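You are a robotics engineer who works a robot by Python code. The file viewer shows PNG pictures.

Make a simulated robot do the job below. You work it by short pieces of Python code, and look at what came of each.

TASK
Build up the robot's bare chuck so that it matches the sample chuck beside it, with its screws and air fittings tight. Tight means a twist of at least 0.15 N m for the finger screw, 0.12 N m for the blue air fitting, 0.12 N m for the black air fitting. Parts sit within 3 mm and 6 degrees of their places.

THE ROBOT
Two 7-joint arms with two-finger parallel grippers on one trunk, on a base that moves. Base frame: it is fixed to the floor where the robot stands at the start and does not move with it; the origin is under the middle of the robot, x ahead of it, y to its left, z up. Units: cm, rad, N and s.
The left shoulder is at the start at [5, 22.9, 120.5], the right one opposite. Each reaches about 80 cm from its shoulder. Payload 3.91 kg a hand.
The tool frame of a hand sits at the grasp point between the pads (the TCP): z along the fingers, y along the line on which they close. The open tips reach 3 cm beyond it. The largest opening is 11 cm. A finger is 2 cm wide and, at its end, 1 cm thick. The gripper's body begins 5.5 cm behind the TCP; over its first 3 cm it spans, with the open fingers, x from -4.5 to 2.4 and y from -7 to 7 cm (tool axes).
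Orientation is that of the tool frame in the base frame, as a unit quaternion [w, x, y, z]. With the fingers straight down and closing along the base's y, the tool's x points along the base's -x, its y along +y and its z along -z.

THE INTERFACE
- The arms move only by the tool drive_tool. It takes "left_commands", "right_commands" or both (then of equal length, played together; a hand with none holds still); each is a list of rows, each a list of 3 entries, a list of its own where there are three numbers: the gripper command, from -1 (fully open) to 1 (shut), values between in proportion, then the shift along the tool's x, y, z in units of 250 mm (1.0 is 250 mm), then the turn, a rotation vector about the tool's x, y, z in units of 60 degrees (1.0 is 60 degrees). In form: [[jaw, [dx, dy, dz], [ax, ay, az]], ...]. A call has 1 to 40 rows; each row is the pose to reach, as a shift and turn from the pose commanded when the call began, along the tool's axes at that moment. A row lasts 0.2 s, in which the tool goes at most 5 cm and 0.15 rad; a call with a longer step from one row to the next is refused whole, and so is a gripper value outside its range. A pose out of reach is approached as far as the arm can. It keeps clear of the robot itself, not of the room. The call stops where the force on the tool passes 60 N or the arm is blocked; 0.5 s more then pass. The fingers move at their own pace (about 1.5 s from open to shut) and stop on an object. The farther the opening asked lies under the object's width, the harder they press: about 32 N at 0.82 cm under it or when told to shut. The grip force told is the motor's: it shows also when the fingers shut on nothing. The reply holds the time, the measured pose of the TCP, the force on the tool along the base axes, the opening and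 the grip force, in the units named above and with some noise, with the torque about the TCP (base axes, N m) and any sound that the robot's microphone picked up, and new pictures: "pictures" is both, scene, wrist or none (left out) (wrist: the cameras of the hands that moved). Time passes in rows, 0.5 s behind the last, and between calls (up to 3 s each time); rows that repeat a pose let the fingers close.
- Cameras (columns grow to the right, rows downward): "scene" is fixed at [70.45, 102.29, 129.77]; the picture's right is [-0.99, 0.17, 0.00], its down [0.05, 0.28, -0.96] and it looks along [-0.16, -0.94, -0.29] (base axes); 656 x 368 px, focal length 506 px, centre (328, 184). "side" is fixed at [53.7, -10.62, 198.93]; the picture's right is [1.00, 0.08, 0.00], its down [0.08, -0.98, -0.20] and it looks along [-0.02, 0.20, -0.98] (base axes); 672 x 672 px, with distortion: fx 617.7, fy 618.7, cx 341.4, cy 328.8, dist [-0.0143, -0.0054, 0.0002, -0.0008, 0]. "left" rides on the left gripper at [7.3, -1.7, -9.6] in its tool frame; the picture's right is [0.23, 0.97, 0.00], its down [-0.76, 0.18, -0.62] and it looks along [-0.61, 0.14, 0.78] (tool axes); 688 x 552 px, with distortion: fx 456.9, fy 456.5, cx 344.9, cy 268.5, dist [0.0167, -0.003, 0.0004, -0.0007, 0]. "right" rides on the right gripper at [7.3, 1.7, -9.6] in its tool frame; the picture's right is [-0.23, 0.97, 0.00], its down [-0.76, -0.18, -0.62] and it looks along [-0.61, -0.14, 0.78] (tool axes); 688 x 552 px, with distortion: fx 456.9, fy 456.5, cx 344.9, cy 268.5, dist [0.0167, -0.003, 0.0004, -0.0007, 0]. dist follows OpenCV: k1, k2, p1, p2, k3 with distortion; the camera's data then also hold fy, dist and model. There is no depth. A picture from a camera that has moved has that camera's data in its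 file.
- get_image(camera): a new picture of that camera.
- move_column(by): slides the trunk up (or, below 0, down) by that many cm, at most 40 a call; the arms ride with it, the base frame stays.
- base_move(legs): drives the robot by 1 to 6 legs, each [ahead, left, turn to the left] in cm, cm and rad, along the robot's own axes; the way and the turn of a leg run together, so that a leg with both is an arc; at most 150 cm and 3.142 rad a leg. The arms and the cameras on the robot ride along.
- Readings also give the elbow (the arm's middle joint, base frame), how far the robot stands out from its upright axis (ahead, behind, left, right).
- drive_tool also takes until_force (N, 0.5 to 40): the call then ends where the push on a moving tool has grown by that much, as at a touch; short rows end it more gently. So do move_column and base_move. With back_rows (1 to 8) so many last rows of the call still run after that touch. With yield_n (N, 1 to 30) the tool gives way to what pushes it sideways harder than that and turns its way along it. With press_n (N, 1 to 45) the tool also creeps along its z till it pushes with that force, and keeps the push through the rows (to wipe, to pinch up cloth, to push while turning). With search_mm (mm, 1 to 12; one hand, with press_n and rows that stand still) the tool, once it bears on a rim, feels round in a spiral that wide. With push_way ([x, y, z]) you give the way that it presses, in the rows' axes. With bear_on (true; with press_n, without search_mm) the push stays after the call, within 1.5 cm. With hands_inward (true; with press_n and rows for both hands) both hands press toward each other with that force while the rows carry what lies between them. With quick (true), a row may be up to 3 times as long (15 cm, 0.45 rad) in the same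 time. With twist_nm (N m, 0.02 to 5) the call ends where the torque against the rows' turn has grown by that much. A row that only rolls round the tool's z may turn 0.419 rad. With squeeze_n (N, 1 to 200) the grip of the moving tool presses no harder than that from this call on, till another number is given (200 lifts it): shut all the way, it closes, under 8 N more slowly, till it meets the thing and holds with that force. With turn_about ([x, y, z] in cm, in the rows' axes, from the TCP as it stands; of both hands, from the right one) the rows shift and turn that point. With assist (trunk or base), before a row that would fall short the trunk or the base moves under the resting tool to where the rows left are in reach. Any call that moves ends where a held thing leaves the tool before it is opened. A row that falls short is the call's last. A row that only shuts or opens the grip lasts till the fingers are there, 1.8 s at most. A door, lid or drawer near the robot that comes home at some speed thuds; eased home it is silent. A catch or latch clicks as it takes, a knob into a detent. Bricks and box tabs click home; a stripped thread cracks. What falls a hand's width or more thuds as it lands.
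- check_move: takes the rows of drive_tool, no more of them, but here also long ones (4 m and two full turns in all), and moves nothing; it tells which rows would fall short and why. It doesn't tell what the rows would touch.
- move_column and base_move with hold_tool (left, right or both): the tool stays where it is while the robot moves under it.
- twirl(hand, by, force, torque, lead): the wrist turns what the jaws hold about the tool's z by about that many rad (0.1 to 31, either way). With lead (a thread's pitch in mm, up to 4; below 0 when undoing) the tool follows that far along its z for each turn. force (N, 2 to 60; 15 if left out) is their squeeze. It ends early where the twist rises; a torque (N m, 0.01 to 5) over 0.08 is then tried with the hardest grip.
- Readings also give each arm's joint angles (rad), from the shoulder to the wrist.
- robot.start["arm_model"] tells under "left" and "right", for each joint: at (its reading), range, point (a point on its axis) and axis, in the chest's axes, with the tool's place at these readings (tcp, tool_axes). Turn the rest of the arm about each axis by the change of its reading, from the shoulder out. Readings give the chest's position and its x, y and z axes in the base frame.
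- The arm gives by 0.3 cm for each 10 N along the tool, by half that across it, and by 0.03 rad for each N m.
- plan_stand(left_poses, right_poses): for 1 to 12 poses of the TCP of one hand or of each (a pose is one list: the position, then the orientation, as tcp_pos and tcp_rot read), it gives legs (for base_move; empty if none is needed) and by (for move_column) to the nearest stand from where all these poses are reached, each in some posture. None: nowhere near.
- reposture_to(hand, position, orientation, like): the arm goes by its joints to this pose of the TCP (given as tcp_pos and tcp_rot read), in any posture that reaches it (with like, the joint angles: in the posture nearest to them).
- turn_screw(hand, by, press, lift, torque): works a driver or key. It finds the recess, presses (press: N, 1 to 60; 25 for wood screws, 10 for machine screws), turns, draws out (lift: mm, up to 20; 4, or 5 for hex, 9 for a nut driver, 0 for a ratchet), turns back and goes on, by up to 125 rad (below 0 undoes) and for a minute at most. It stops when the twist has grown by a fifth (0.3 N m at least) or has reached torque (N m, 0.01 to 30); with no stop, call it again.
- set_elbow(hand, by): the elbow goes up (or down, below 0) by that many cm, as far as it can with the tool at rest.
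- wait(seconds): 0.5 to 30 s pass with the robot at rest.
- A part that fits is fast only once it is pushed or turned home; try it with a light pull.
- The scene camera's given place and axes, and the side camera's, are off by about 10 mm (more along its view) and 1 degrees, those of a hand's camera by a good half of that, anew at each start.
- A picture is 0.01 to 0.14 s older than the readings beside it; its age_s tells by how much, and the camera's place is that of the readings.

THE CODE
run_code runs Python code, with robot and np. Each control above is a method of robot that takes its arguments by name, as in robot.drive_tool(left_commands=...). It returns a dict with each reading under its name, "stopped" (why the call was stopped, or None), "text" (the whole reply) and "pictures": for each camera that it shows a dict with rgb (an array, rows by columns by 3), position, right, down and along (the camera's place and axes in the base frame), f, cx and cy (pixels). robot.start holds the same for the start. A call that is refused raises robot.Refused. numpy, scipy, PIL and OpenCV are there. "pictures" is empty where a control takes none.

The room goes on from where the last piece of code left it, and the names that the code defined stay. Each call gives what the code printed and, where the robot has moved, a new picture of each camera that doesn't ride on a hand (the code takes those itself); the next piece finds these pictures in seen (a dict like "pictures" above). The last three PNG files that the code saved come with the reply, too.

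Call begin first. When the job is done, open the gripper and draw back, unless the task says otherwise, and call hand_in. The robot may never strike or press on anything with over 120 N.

Request:
begin()

```text
The code runs in /workdir/runs/start0.
clock: 0.0
left_tcp_pos: [47.01, 10.56, 116.86]
left_tcp_rot: [0.0, -0.001, 1.0, -0.001]
left_ft_force: [-0.1, -1.6, -0.5]
left_wrist_torque: [0.02, 0.01, -0.03]
left_grip_width: 10.99
left_grip_force: 0.0
left_joint angles: [1.95, 0.489, -1.607, 1.552, -1.237, 1.717, -2.059]
left_elbow: [31.22, 35.85, 130.88]
right_tcp_pos: [37.77, -25.06, 119.41]
right_tcp_rot: [0.0, 0.0, 1.0, 0.001]
right_ft_force: [0.5, -0.7, 0.2]
right_wrist_torque: [0.0, -0.03, -0.02]
right_grip_width: 11.02
right_grip_force: 0.1
right_joint angles: [-0.33, 2.396, 0.595, 1.953, -0.81, 1.396, -2.44]
right_elbow: [14.17, -43.1, 142.15]
trunk travel left (down, up): [-42.5, 7.8]
robot x, y, heading: [0.15, -0.07, 0.001]
stands out: [51.5, 29.5, 41.8, 50.5]
chest position: [0.06, -0.01, 120.49]
chest axes: [[1.0, 0.0, 0.0], [0.0, 1.0, 0.0], [0.0, 0.0, 1.0]]
at 0 s; pictures: scene, side
```

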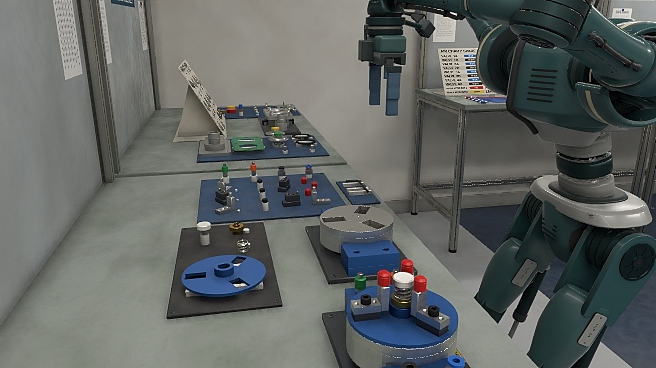

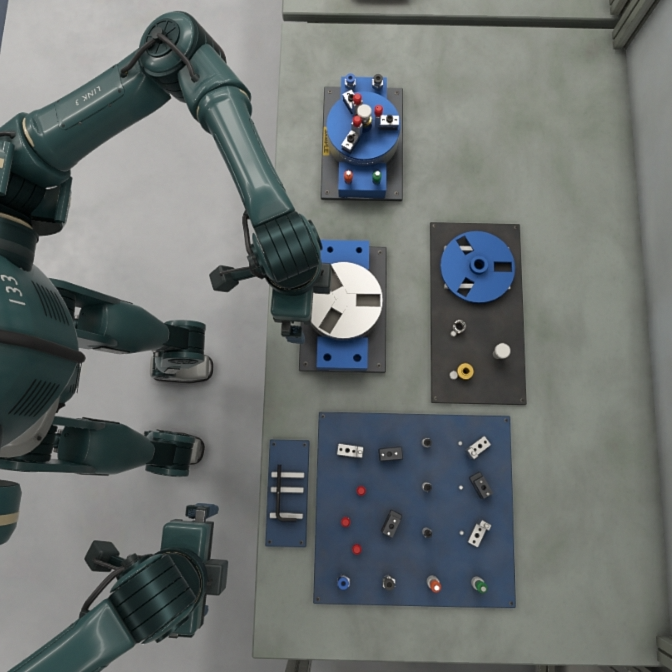

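```python
import json, time
from PIL import Image
print(robot.start.keys())
for k,v in robot.start.items():
    if k not in ('pictures','text'): print(k, v)
for k,p in robot.start['pictures'].items():
    print(k, {a:(b if a!='rgb' else b.shape) for a,b in p.items()})
print([m for m in dir(robot) if not m.startswith('_')])
im=Image.fromarray(robot.start['pictures']['side']['rgb'])
im.crop((290,50,440,220)).resize((1050,1190),Image.LANCZOS).save('a.png')
im.crop((250,400,530,620)).resize((1400,1100),Image.LANCZOS).save('b.png')
im=Image.fromarray(robot.start['pictures']['scene']['rgb'])
im.crop((150,150,490,368)).resize((1360,872),Image.LANCZOS).save('c.png')
```

```text
dict_keys(['stopped', 'text', 'clock', 'left_tcp_pos', 'left_tcp_rot', 'left_ft_force', 'left_wrist_torque', 'left_grip_width', 'left_grip_force', 'left_joint angles', 'left_elbow', 'right_tcp_pos', 'right_tcp_rot', 'right_ft_force', 'right_wrist_torque', 'right_grip_width', 'right_grip_force', 'right_joint angles', 'right_elbow', 'trunk travel left (down, up)', 'robot x, y, heading', 'stands out', 'chest position', 'chest axes', 'pictures', 'arm_model'])
stopped None
clock 0.0
left_tcp_pos [47.01, 10.56, 116.86]
left_tcp_rot [0.0, -0.001, 1.0, -0.001]
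left_ft_force [-0.1, -1.6, -0.5]
left_wrist_torque [0.02, 0.01, -0.03]
left_grip_width 10.99
left_grip_force 0.0
left_joint angles [1.95, 0.489, -1.607, 1.552, -1.237, 1.717, -2.059]
left_elbow [31.22, 35.85, 130.88]
right_tcp_pos [37.77, -25.06, 119.41]
right_tcp_rot [0.0, 0.0, 1.0, 0.001]
right_ft_force [0.5, -0.7, 0.2]
right_wrist_torque [0.0, -0.03, -0.02]
right_grip_width 11.02
right_grip_force 0.1
right_joint angles [-0.33, 2.396, 0.595, 1.953, -0.81, 1.396, -2.44]
right_elbow [14.17, -43.1, 142.15]
trunk travel left (down, up) [-42.5, 7.8]
robot x, y, heading [0.15, -0.07, 0.001]
stands out [51.5, 29.5, 41.8, 50.5]
chest position [0.06, -0.01, 120.49]
chest axes [[1.0, 0.0, 0.0], [0.0, 1.0, 0.0], [0.0, 0.0, 1.0]]
arm_model {'left': {'at': [1.94883, 0.48852, -1.6071, 1.55107, -1.23814, 1.71671, -2.05914], 'range': [[-1.15192, 2.96706], [-0.40143, 2.56563], [-2.56563, 2.56563], [0.03491, 2.51327], [-2.86234, 2.86234], [-2.00713, 2.00713], [-3.00197, 3.00197]], 'point': [[5.0, 16.46, 0.0], [5.0, 22.9, 0.0], [12.63, 27.26, 3.03], [31.34, 35.68, 10.38], [37.43, 28.28, 12.43], [46.92, 10.47, 15.4], [46.93, 10.46, 9.9]], 'axis': [[0.0, -1.0, 0.0], [-0.3691, 0.0, 0.9294], [-0.8207, -0.4693, -0.3259], [0.353, 0.0321, -0.9351], [-0.4653, 0.8731, -0.1457], [0.8825, 0.4704, 0.0001], [-0.0003, 0.0003, 1.0]], 'slides': [False, False, False, False, False, False, False], 'tcp': [46.93, 10.46, -3.6], 'tool_axes': [[-1.0, -0.0014, -0.0003], [-0.0014, 1.0, -0.0003], [0.0003, -0.0003, -1.0]]}, 'right': {'at': [-0.32952, 2.39634, 0.59586, 1.95355, -0.80931, 1.39574, -2.43962], 'range': [[-1.15192, 2.96706], [-0.40143, 2.56563], [-2.56563, 2.56563], [0.03491, 2.51327], [-2.86234, 2.86234], [-2.00713, 2.00713], [-3.00197, 3.00197]], 'point': [[5.0, -16.46, 0.0], [5.0, -22.9, 0.0], [7.21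, -29.21, 6.47], [14.18, -43.1, 21.74], [22.52, -37.94, 21.43], [37.86, -24.97, 17.88], [37.86, -24.97, 12.38]], 'axis': [[0.0, -1.0, 0.0], [-0.9462, 0.0, 0.3236], [0.2378, -0.6782, 0.6954], [-0.3494, 0.6082, 0.7127], [0.7519, 0.6359, -0.1741], [-0.6458, 0.7635, 0.0], [0.0, 0.0, -1.0]], 'slides': [False, False, False, False, False, False, False], 'tcp': [37.86, -24.97, -1.12], 'tool_axes': [[-1.0, 0.0, 0.0], [0.0, 1.0, 0.0], [0.0, 0.0, -1.0]]}}
scene {'position': array([ 70.45, 102.29, 129.77]), 'right': array([-0.9859,  0.1675,  0.    ]), 'down': array([ 0.0481,  0.2829, -0.9579]), 'along': array([-0.1605, -0.9444, -0.287 ]), 'f': 505.5, 'cx': 328.0, 'cy': 184.0, 'age_s': 0.123, 'rgb': (368, 656, 3)}
right {'position': array([ 30.74, -23.26, 128.92]), 'right': array([ 0.228 ,  0.9737, -0.0015]), 'down': array([ 0.7612, -0.1773,  0.6239]), 'along': array([ 0.6072, -0.1434, -0.7815]), 'f': 456.9, 'cx': 344.9, 'cy': 268.5, 'fy': 456.5, 'dist': array([ 0.0167, -0.003 ,  0.0004, -0.0007,  0.    ]), 'model': 'radial', 'age_s': 0.116, 'rgb': (552, 688, 3)}
left {'position': array([ 39.57,   8.91, 126.52]), 'right': array([-2.284e-01,  9.735e-01,  3.000e-04]), 'down': array([0.7608, 0.1783, 0.6241]), 'along': array([ 0.6075,  0.1427, -0.7813]), 'f': 456.9, 'cx': 344.9, 'cy': 268.5, 'fy': 456.5, 'dist': array([ 0.0167, -0.003 ,  0.0004, -0.0007,  0.    ]), 'model': 'radial', 'age_s': 0.105, 'rgb': (552, 688, 3)}
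side {'position': array([ 53.7 , -10.62, 198.93]), 'right': array([0.9969, 0.079 , 0.    ]), 'down': array([ 0.0774, -0.9771, -0.1983]), 'along': array([-0.0157,  0.1976, -0.9801]), 'f': 617.7, 'cx': 341.4, 'cy': 328.8, 'fy': 618.7, 'dist': array([-0.0143, -0.0054,  0.0002, -0.0008,  0.    ]), 'model': 'radial', 'age_s': 0.119, 'rgb': (672, 672, 3)}
['Refused', 'start']
at 0 s; pictures: a.png, b.png, c.png
```

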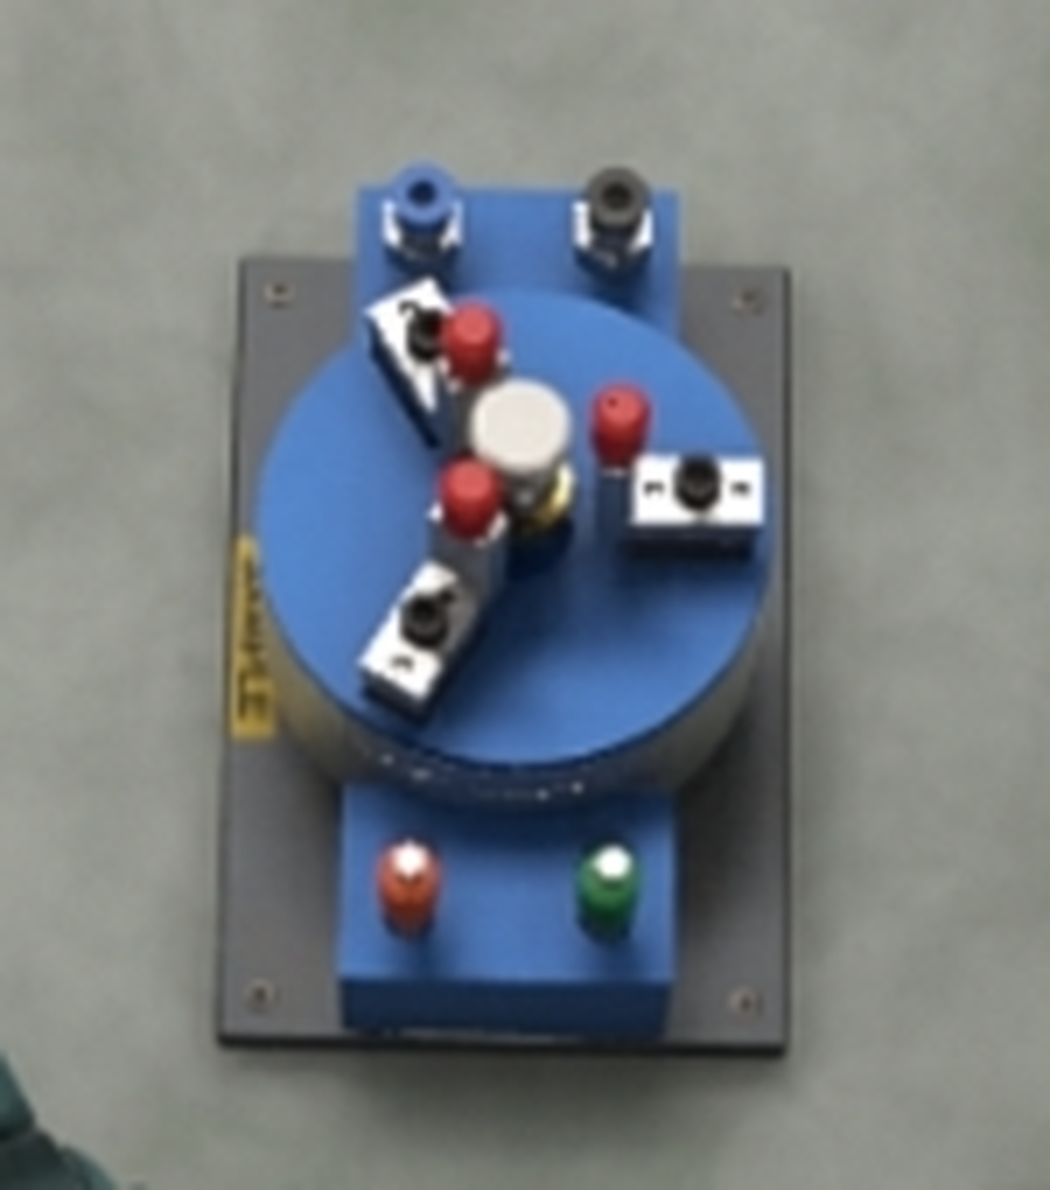

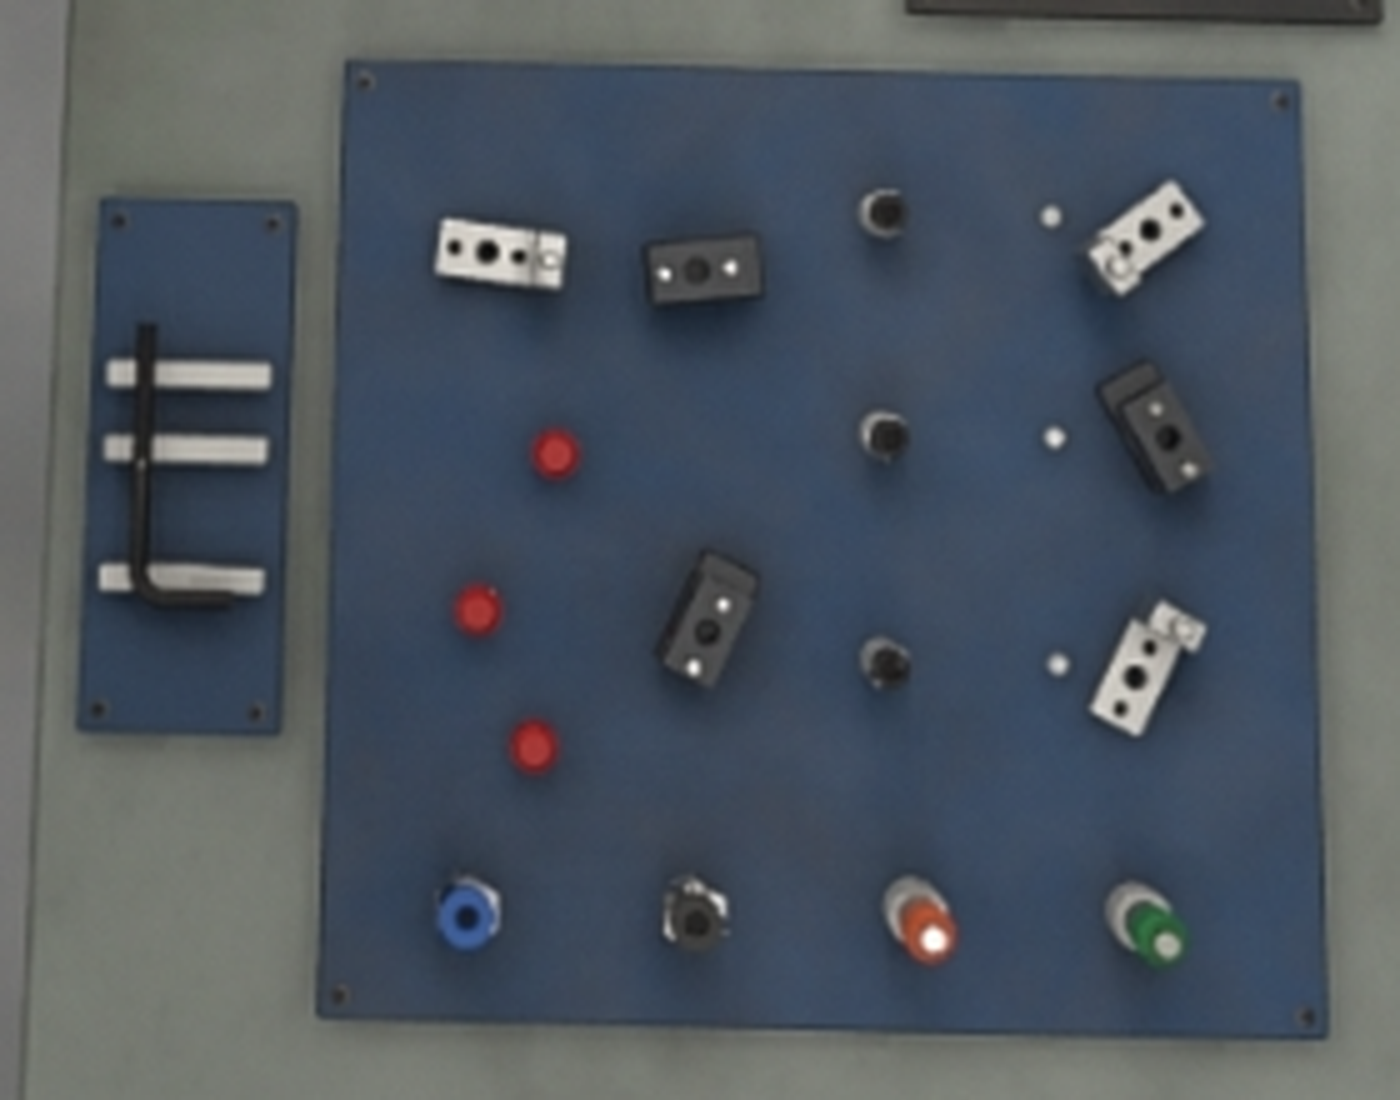

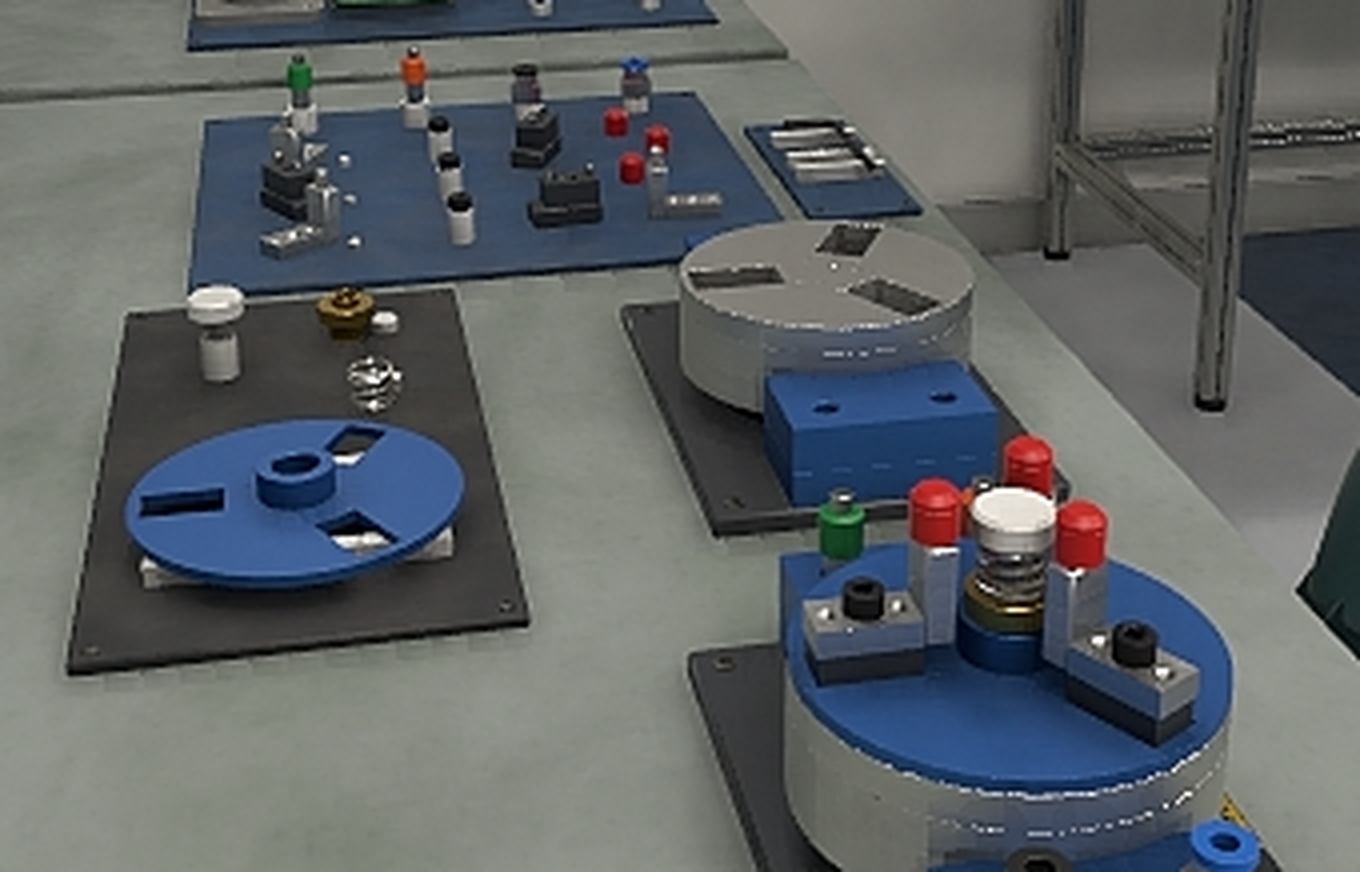

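```python
lib = r'''
import numpy as np, cv2, pickle, os, time
from PIL import Image, ImageDraw
from scipy.spatial.transform import Rotation as Rot, Slerp
np.set_printoptions(precision=3, suppress=True, linewidth=160)
def q2R(q): return Rot.from_quat([q[1],q[2],q[3],q[0]]).as_matrix()
def R2q(R):
    q=Rot.from_matrix(R).as_quat(); return [float(q[3]),float(q[0]),float(q[1]),float(q[2])]
def Rz(a): return Rot.from_euler('z',a,degrees=True).as_matrix()
def Ry(a): return Rot.from_euler('y',a,degrees=True).as_matrix()
def Rx(a): return Rot.from_euler('x',a,degrees=True).as_matrix()
RD=np.array([[-1.,0,0],[0,1,0],[0,0,-1]])
def down(yaw=0,pitch=0):
    # yaw about base z (deg); pitch>0: fingers lean so that the hand camera looks more straight down
    return Rz(yaw)@Ry(pitch)@RD
def Kof(p):
    return np.array([[p['f'],0,p['cx']],[0,p.get('fy',p['f']),p['cy']],[0,0,1.]])
def Dof(p): return np.array(p.get('dist',np.zeros(5)),float)
def Rc(p):
    M=np.array([p['right'],p['down'],p['along']],float).T
    u,s,vt=np.linalg.svd(M); return u@vt
def proj(p,X):
    X=np.atleast_2d(np.array(X,float)); Xc=(X-p['position'])@Rc(p)
    x=Xc[:,0]/Xc[:,2]; y=Xc[:,1]/Xc[:,2]; k1,k2,p1,p2,k3=Dof(p); r2=x*x+y*y
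    f=1+k1*r2+k2*r2*r2+k3*r2**3
    xd=x*f+2*p1*x*y+p2*(r2+2*x*x); yd=y*f+p1*(r2+2*y*y)+2*p2*x*y
    K=Kof(p); return np.c_[K[0,0]*xd+K[0,2],K[1,1]*yd+K[1,2]]
def ray(p,uv):
    uv=np.atleast_2d(np.array(uv,float))
    n=cv2.undistortPoints(uv.reshape(-1,1,2),Kof(p),Dof(p)).reshape(-1,2)
    d=np.c_[n,np.ones(len(n))]@Rc(p).T
    return d/np.linalg.norm(d,axis=1,keepdims=True)
def onz(p,uv,z):
    d=ray(p,uv); t=(z-p['position'][2])/d[:,2]
    return p['position']+d*t[:,None]
def tri(obs):
    A=np.zeros((3,3)); b=np.zeros(3)
    for p,uv in obs:
        d=ray(p,uv)[0]; M=np.eye(3)-np.outer(d,d); A+=M; b+=M@p['position']
    X=np.linalg.solve(A,b)
    return X,[np.round(proj(p,X)[0]-np.array(uv),1).tolist() for p,uv in obs]
def save(p,name,s=1):
    im=Image.fromarray(p['rgb'])
    if s!=1: im=im.resize((int(im.width*s),int(im.height*s)),Image.LANCZOS)
    im.save(name)
def crop(p,box,s,name=None,grid=20,marks=None,gamma=1.0):
    rgb=p['rgb']
    if gamma!=1.0: rgb=(255*(rgb/255.)**gamma).astype(np.uint8)
    box=[int(round(b)) for b in box]
    im=Image.fromarray(rgb).crop(box).resize((int((box[2]-box[0])*s),int((box[3]-box[1])*s)),Image.BICUBIC)
    d=ImageDraw.Draw(im)
    if grid:
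        for u in range((box[0]//grid+1)*grid,box[2],grid):
            x=(u+.5-box[0])*s; d.line([x,0,x,8],fill=(255,255,0)); d.text((x+2,8),str(u),fill=(255,255,0))
        for v in range((box[1]//grid+1)*grid,box[3],grid):
            y=(v+.5-box[1])*s; d.line([0,y,8,y],fill=(255,255,0)); d.text((10,y-5),str(v),fill=(255,255,0))
    if marks is not None:
        for m in np.atleast_2d(marks):
            x=(m[0]+.5-box[0])*s; y=(m[1]+.5-box[1])*s
            d.ellipse([x-1.3,y-1.3,x+1.3,y+1.3],fill=(255,0,255))
    if name: im.save(name)
    return im
def tile(ims,name,cols=2):
    w=max(i.width for i in ims); h=max(i.height for i in ims); rows=(len(ims)+cols-1)//cols
    o=Image.new('RGB',(w*cols,h*rows))
    for k,i in enumerate(ims): o.paste(i,((k%cols)*w,(k//cols)*h))
    o.save(name)
'''
open('lib1.py','w').write(lib); exec(lib)
P0=robot.start['pictures']
save(P0['left'],'a.png',1.5); save(P0['right'],'b.png',1.5)
# rough triangulation scene/side
for nm,a,b in [('cover hub',(224,266.5),(479,264)),('pusher',(204,225),(502.5,351)),('sample pusher',(403.5,277),(364,111)),('green',(225,164),(481,588)),('plate corner',(167,317),(520.5,224)),('plate corner2',(282,305),(431,223))]:
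    print(nm,tri([(P0['scene'],a),(P0['side'],b)]))
r=robot.get_image(camera='left'); print(r.keys()); print(r['text'])
```

```text
cover hub (array([75.134, 24.487, 92.895]), [[-3.1, -0.4], [-2.9, -0.2]])
pusher (array([79.295,  8.74 , 94.468]), [[-3.0, -0.5], [-3.5, -0.1]])
sample pusher (array([ 52.455,  48.293, 100.918]), [[-4.8, 0.5], [-3.1, -1.3]])
green (array([ 76.29 , -29.323,  96.818]), [[-2.8, -0.5], [-4.8, -0.7]])
plate corner (array([83.244, 33.828, 89.931]), [[-3.4, -0.5], [-2.7, 0.1]])
plate corner2 (array([66.457, 32.886, 89.683]), [[-4.0, -0.2], [-3.3, -0.5]])
dict_keys(['stopped', 'text', 'taken', 'pictures'])
taken
at 0 s; pictures: a.png, b.png
```

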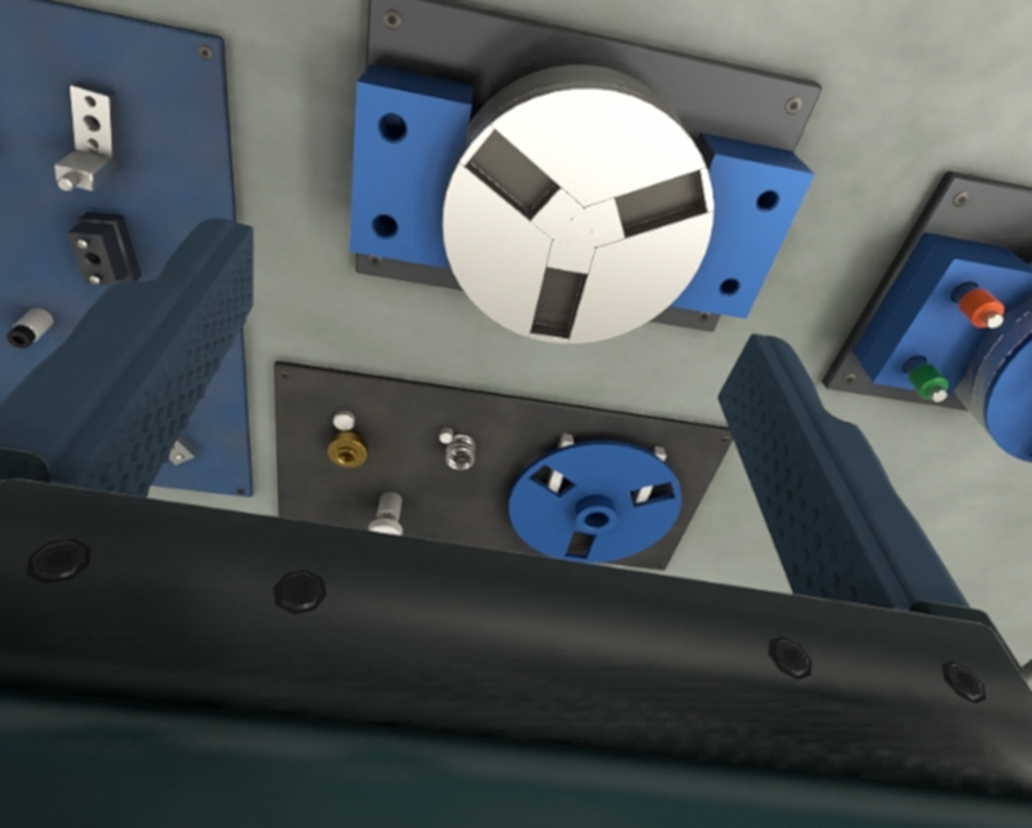

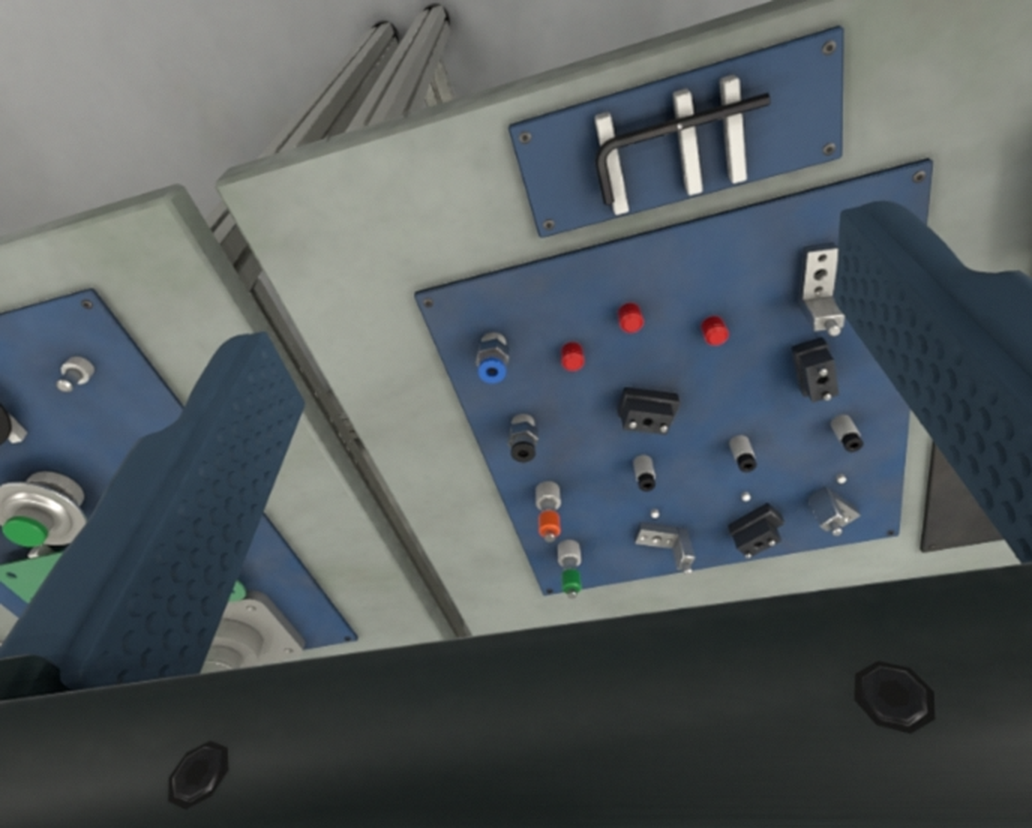

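```python
t=time.time()
rs=[robot.wait(seconds=0.5) for i in range(12)]
print(time.time()-t)
print(rs[-1]['text'])
for k in ['left_tcp_pos','left_tcp_rot','right_tcp_pos','right_tcp_rot','left_joint angles','left_ft_force','left_wrist_torque','chest position','robot x, y, heading','left_grip_width']:
    a=np.array([r[k] for r in rs]); print(k,np.round(a.mean(0),4).tolist(),np.round(a.std(0),4).tolist())
t=time.time()
ps=[robot.get_image(camera='left')['pictures']['left'] for i in range(6)]
print(time.time()-t)
for p in ps: print(p['position'],p['right'].tolist(),p['along'].tolist(),p['age_s'])
a=np.array([p['rgb'] for p in ps]).astype(float); print(a.std(0).mean())
```

```text
3.7754406929016113
clock: 6.1
left_tcp_pos: [47.01, 10.56, 116.86]
left_tcp_rot: [0.0, -0.001, 1.0, -0.001]
left_ft_force: [-0.8, -0.2, 1.2]
left_mean force: [-0.09, -0.04, 0.11]
left_wrist_torque: [-0.05, 0.02, -0.03]
left_grip_width: 10.99
left_grip_force: 0.1
left_joint angles: [1.95, 0.489, -1.607, 1.552, -1.237, 1.717, -2.059]
left_elbow: [31.22, 35.85, 130.88]
right_tcp_pos: [37.77, -25.06, 119.41]
right_tcp_rot: [0.0, 0.0, 1.0, 0.001]
right_ft_force: [0.2, 0.2, 0.2]
right_mean force: [0.18, 0.04, -0.03]
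right_wrist_torque: [-0.02, -0.01, -0.05]
right_grip_width: 11.02
right_grip_force: 0.1
right_joint angles: [-0.33, 2.396, 0.595, 1.953, -0.81, 1.396, -2.44]
right_elbow: [14.17, -43.1, 142.15]
trunk travel left (down, up): [-42.5, 7.8]
robot x, y, heading: [0.15, -0.07, 0.001]
stands out: [51.5, 29.5, 41.8, 50.5]
chest position: [0.06, -0.01, 120.49]
chest axes: [[1.0, 0.0, 0.0], [0.0, 1.0, 0.0], [0.0, 0.0, 1.0]]
left_tcp_pos [47.01, 10.5592, 116.8608] [0.0, 0.0028, 0.0028]
left_tcp_rot [0.0, -0.001, 1.0, -0.001] [0.0, 0.0, 0.0, 0.0]
right_tcp_pos [37.77, -25.06, 119.41] [0.0, 0.0, 0.0]
right_tcp_rot [0.0, 0.0, 1.0, 0.001] [0.0, 0.0, 0.0, 0.0]
left_joint angles [1.95, 0.489, -1.607, 1.552, -1.237, 1.717, -2.059] [0.0, 0.0, 0.0, 0.0, 0.0, 0.0, 0.0]
left_ft_force [0.05, -0.0167, 0.2417] [0.4717, 0.3532, 0.4443]
left_wrist_torque [-0.0075, 0.005, -0.0067] [0.0231, 0.0225, 0.016]
chest position [0.06, -0.01, 120.49] [0.0, 0.0, 0.0]
robot x, y, heading [0.15, -0.07, 0.001] [0.0, 0.0, 0.0]
left_grip_width 10.99 0.0
5.235118865966797
[ 39.57   8.91 126.52] [-0.2284, 0.9735, 0.0002] [0.6075, 0.1427, -0.7813] 0.112
[ 39.57   8.91 126.52] [-0.2284, 0.9735, 0.0002] [0.6075, 0.1427, -0.7813] 0.112
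[ 39.57   8.91 126.52] [-0.2284, 0.9735, 0.0002] [0.6075, 0.1427, -0.7813] 0.112
[ 39.57   8.91 126.52] [-0.2284, 0.9735, 0.0002] [0.6075, 0.1427, -0.7813] 0.112
[ 39.57   8.91 126.52] [-0.2284, 0.9735, 0.0002] [0.6075, 0.1427, -0.7813] 0.112
[ 39.57   8.91 126.52] [-0.2284, 0.9735, 0.0002] [0.6075, 0.1427, -0.7813] 0.112
3.6231106150643817
at 6 s; pictures: scene, side
```

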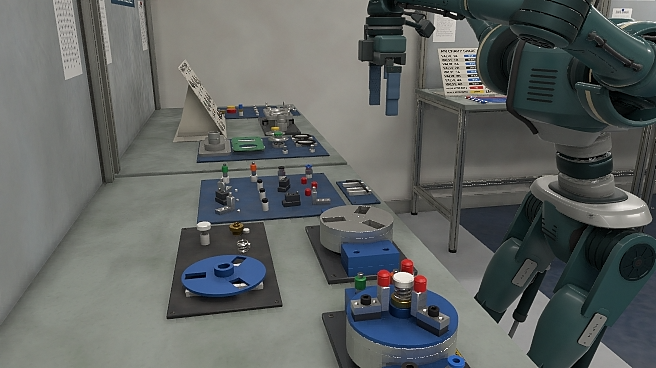

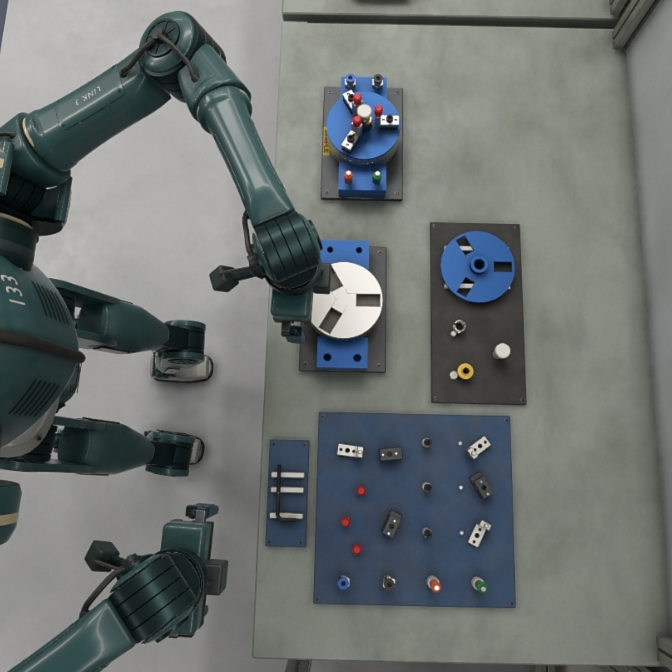

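```python
lib2 = r'''
def fk(h,q):
    m=robot.start['arm_model'][h]; R=np.eye(3); t=np.zeros(3)
    for i in range(7):
        a=np.array(m['axis'][i]); a=a/np.linalg.norm(a); c=np.array(m['point'][i])
        Ri=Rot.from_rotvec(a*(q[i]-m['at'][i])).as_matrix()
        t=t+R@(c-Ri@c); R=R@Ri
    return R@np.array(m['tcp'])+t, R@np.array(m['tool_axes']).T
def jw(w): return float(np.clip(1-2*w/11.0,-1,1))
def upd(r):
    if 'left_tcp_pos' in r or 'right_tcp_pos' in r:
        S['last'].update({k:v for k,v in r.items() if k!='pictures'})
    return r
def meas(h): return np.array(S['last'][h+'_tcp_pos'],float), q2R(S['last'][h+'_tcp_rot'])
def sync(h): S[h]['p'],S[h]['R']=meas(h)
def mkrows(h,poses,jaws):
    p0,R0=S[h]['p'],S[h]['R']; rows=[]
    for (p,R),j in zip(poses,jaws):
        rows.append([float(j),(R0.T@(np.array(p)-p0)/25.).tolist(),(Rot.from_matrix(R0.T@R).as_rotvec()/np.radians(60)).tolist()])
    return rows
def interp(p0,R0,p,R,step,astep,ease=True):
    rv=Rot.from_matrix(R0.T@R).as_rotvec()
    n=max(1,int(np.ceil(max(np.linalg.norm(p-p0)/step,np.linalg.norm(rv)/astep)-1e-9)))
    ts=np.arange(1,n+1)/n
    if ease and n>=3:
        w=np.r_[0.35,0.7,np.ones(n-1),0.7,0.35]; ts=np.cumsum(w)/w.sum()
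    return [(p0+(p-p0)*t,R0@Rot.from_rotvec(rv*t).as_matrix()) for t in ts]
def drive(h,poses,jaw=None,**kw):
    if jaw is None: jaw=S[h]['j']
    jaws=jaw if hasattr(jaw,'__len__') else [jaw]*len(poses)
    r=None
    for i in range(0,len(poses),40):
        ps=poses[i:i+40]; js=jaws[i:i+40]
        r=upd(robot.drive_tool(**{h+'_commands':mkrows(h,ps,js)},**kw))
        S[h]['j']=js[-1]
        S[h]['p'],S[h]['R']=np.array(ps[-1][0],float),ps[-1][1].copy()
        mp,mR=meas(h)
        off=np.linalg.norm(mp-S[h]['p']); ang=np.linalg.norm(Rot.from_matrix(mR.T@S[h]['R']).as_rotvec())
        S['log'].append((h,S[h]['p'].copy(),S[h]['R'].copy(),mp,mR,r.get(h+'_joint angles'),r.get('chest position'),r['stopped']))
        if r['stopped'] or 'press_n' in kw or 'yield_n' in kw:
            if r['stopped']: print('  STOP:',r['stopped'])
            sync(h); break
        if off>0.8 or ang>0.06:
            print('  OFF by',round(off,2),round(ang,3),'|',extra(r)); 
            break
    return r
def extra(r):
    return ' / '.join(l for l in r['text'].split('\n') if not l.startswith(('left_','right_','clock','trunk travel','robot x','stands out','chest')))
def check(h,p,R):
    ps=interp(S[h]['p'],S[h]['R'],np.array(p,float),R,3,0.15,False)
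    if len(ps)>40: ps=[ps[int(round(i))] for i in np.linspace(0,len(ps)-1,40)]
    return robot.check_move(**{h+'_commands':mkrows(h,ps,[S[h]['j']]*len(ps))})
def go(h,p=None,R=None,w=None,step=3.0,astep=0.13,hold=1,ease=True,**kw):
    p=S[h]['p'].copy() if p is None else np.array(p,float); R=S[h]['R'].copy() if R is None else R
    ps=interp(S[h]['p'],S[h]['R'],p,R,step,astep,ease); ps+= [ps[-1]]*hold
    return drive(h,ps,None if w is None else jw(w),**kw)
def rel(h,d,**kw): return go(h,S[h]['p']+np.array(d,float),**kw)
def st(h):
    L=S['last']; mp,mR=meas(h)
    print(h,'cmd',S[h]['p'].round(2),'meas',mp,'dR',np.degrees(Rot.from_matrix(mR@S[h]['R'].T).as_rotvec()).round(2),'F',L.get(h+'_mean force',L[h+'_ft_force']),'T',L[h+'_wrist_torque'],'w',L[h+'_grip_width'],'g',L[h+'_grip_force'],'q',np.round(L[h+'_joint angles'],2).tolist(),'cz',L['chest position'][2])
def snap(h,name=None,n=1):
    ps=[robot.get_image(camera=h)['pictures'][h] for i in range(n)]
    p=dict(ps[-1])
    if n>1: p['rgb']=np.mean([x['rgb'] for x in ps],0).round().astype(np.uint8)
    p['cam']=h
    if h in('left','right'):
        p['cmd']=(S[h]['p'].copy(),S[h]['R'].copy()); p['meas']=meas(h); p['q']=S['last'][h+'_joint angles']; p['chest']=S['last']['chest position']; p['w']=S['last'][h+'_grip_width']
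    if name:
        IM[name]=p
        os.makedirs('im',exist_ok=True); pickle.dump(p,open('im/%s.pk'%name,'wb'))
    return p
'''
open('lib2.py','w').write(lib2); exec(lib2)
IM={}
S={'last':{k:v for k,v in rs[-1].items() if k!='pictures'},'log':[]}
for h in('left','right'):
    S[h]={'p':np.array(robot.start['arm_model'][h]['tcp'])+[0,0,120.5],'R':RD.copy(),'j':-1.0}
    print(fk(h,S['last'][h+'_joint angles'])[0], meas(h)[0])
snap('left','L0',3); snap('right','R0',3)
print(check('left',[50,46,112],down(0))['text'])
r=go('left',[50,46,116.9],down(0)); st('left'); print(extra(r))
r=go('left',[50,46,111],down(0)); st('left')
p=snap('left','S0',3); save(p,'a.png',2)
```

```text
[46.896 10.462 -3.555] [ 47.01  10.56 116.86]
[ 37.877 -25.011  -1.144] [ 37.77 -25.06 119.41]
every row is in reach
left cmd [ 50.   46.  116.9] meas [ 49.67  46.1  116.81] dR [-0.11  0.    0.11] F [-0.09, -0.04, 0.11] T [0.03, 0.0, 0.01] w 10.99 g 0.1 q [1.94, 1.04, -1.64, 1.2, -1.49, 1.87, -2.98] cz 120.73
left joints allow a turn about the tool's z of: [0.0, -5.934]
left cmd [ 50.  46. 111.] meas [ 49.91  45.9  111.1 ] dR [0.   0.   0.11] F [-0.09, -0.04, 0.11] T [0.0, 0.0, -0.03] w 10.99 g 0.0 q [1.83, 1.09, -1.65, 1.28, -1.5, 1.74, -2.95] cz 120.73
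at 10 s; pictures: scene, side, a.png
```

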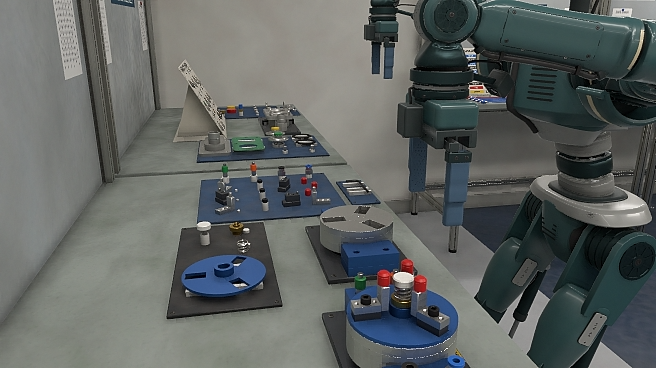

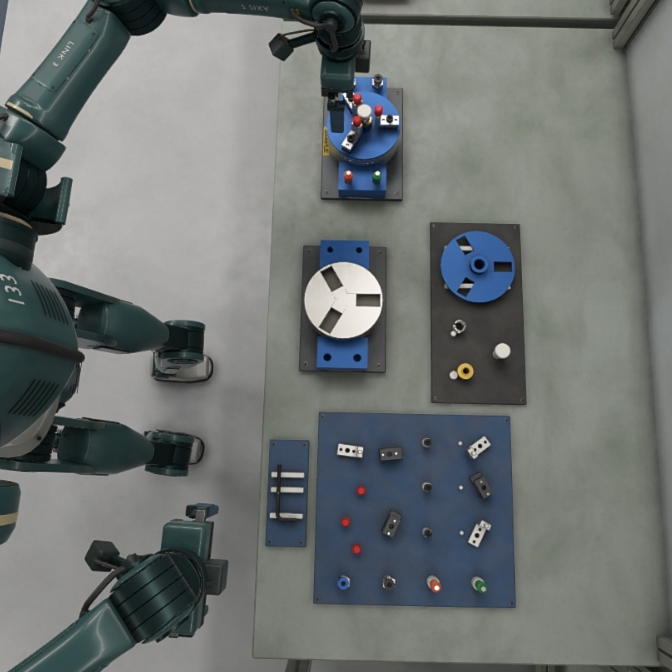

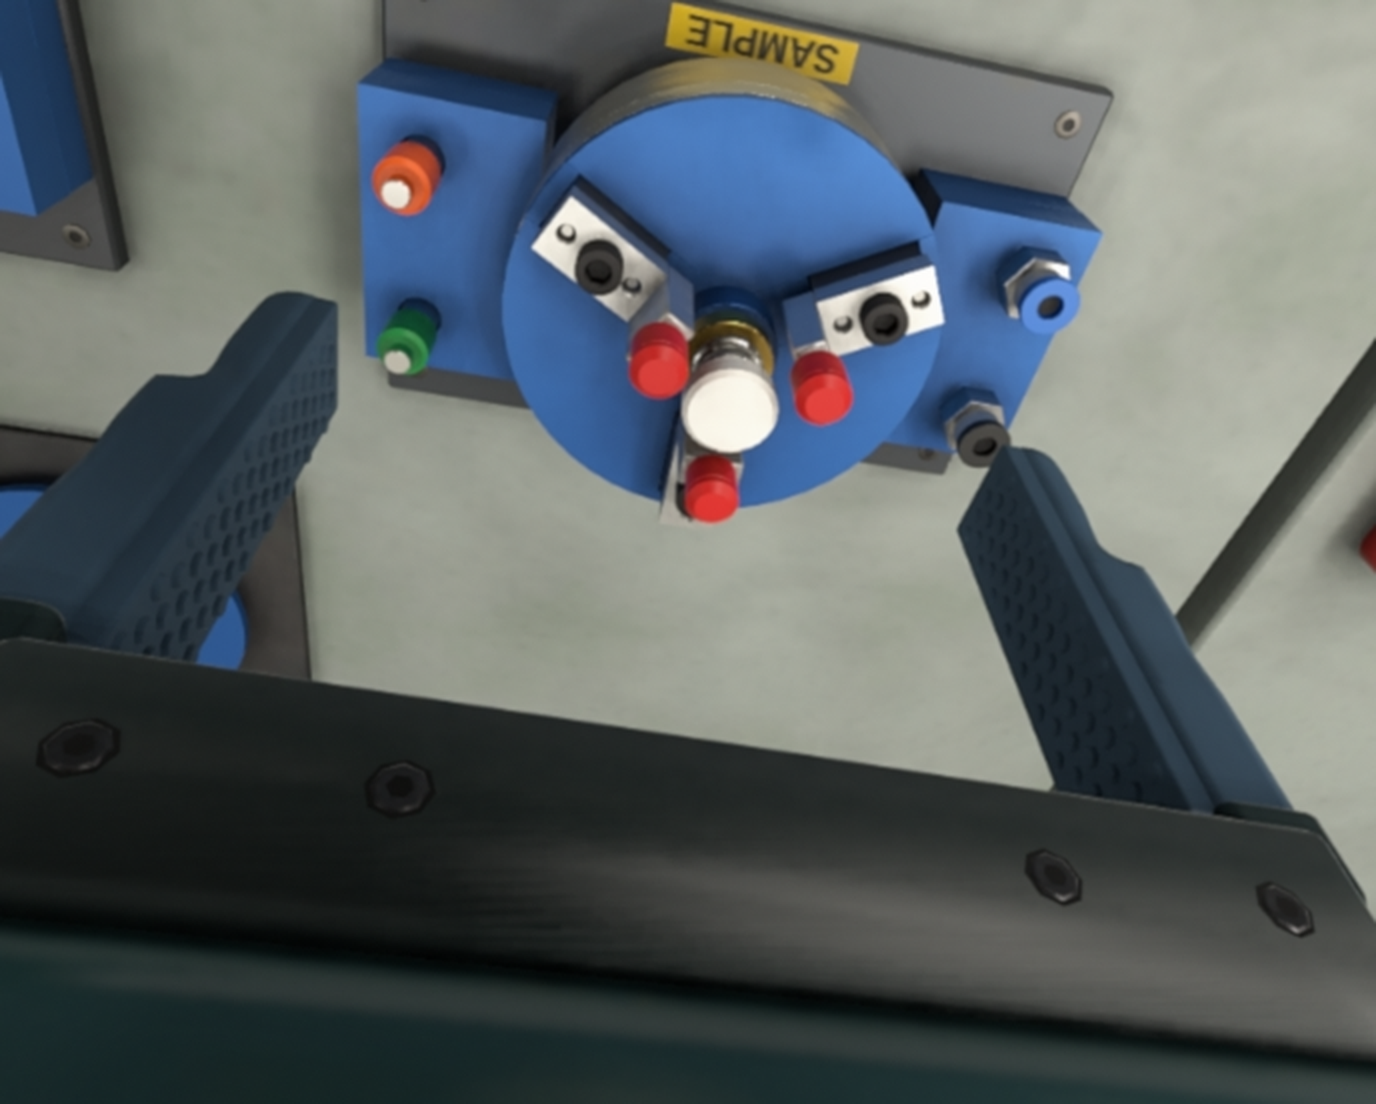

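```python
ims=[]
for i,(pp,yaw) in enumerate([([51,45,111],60),([52,45,111],120),([52,46,111],180),([52,47,111],240),([50,47,111],300)]):
    R=down(yaw)
    c=check('left',pp,R)['text']
    if 'every row' not in c: print(c); continue
    r=go('left',pp,R,hold=2); st('left')
    p=snap('left','S%d'%(i+1),3); ims.append(crop(p,(140,0,600,330),2))
tile(ims[:4],'a.png'); tile(ims[4:],'b.png',1)
```

```text
left cmd [ 51.  45. 111.] meas [ 51.    45.16 111.04] dR [-0.06  0.1   0.26] F [0.0, -0.08, -0.41] T [0.02, 0.01, -0.03] w 10.99 g 0.2 q [1.83, 1.05, -1.67, 1.25, -1.49, 1.74, -1.9] cz 120.77
left cmd [ 52.  45. 111.] meas [ 52.01  44.95 111.04] dR [-0.14  0.21  0.16] F [-0.21, -0.07, -0.06] T [0.0, 0.02, -0.02] w 10.99 g 0.2 q [1.85, 1.01, -1.71, 1.18, -1.47, 1.72, -0.88] cz 120.61
left cmd [ 52.  46. 111.] meas [ 52.    45.94 110.92] dR [-0.11  0.23  0.34] F [-0.09, 0.14, -0.16] T [-0.01, 0.0, 0.02] w 10.99 g 0.1 q [1.89, 1.01, -1.77, 1.15, -1.44, 1.71, 0.14] cz 120.34
left cmd [ 52.  47. 111.] meas [ 51.93  47.07 110.98] dR [-0.04 -0.16  0.16] F [-0.01, 0.45, -0.49] T [0.01, 0.0, 0.03] w 10.99 g 0.0 q [1.9, 1.02, -1.78, 1.13, -1.44, 1.7, 1.15] cz 120.64
left cmd [ 50.  47. 111.] meas [ 50.01  46.92 110.93] dR [ 0.26 -0.02  0.16] F [-0.15, 0.11, 0.05] T [-0.01, 0.0, 0.01] w 10.99 g 0.1 q [1.95, 1.08, -1.83, 1.25, -1.44, 1.7, 2.25] cz 120.4
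at 25 s; pictures: scene, side, a.png, b.png
```

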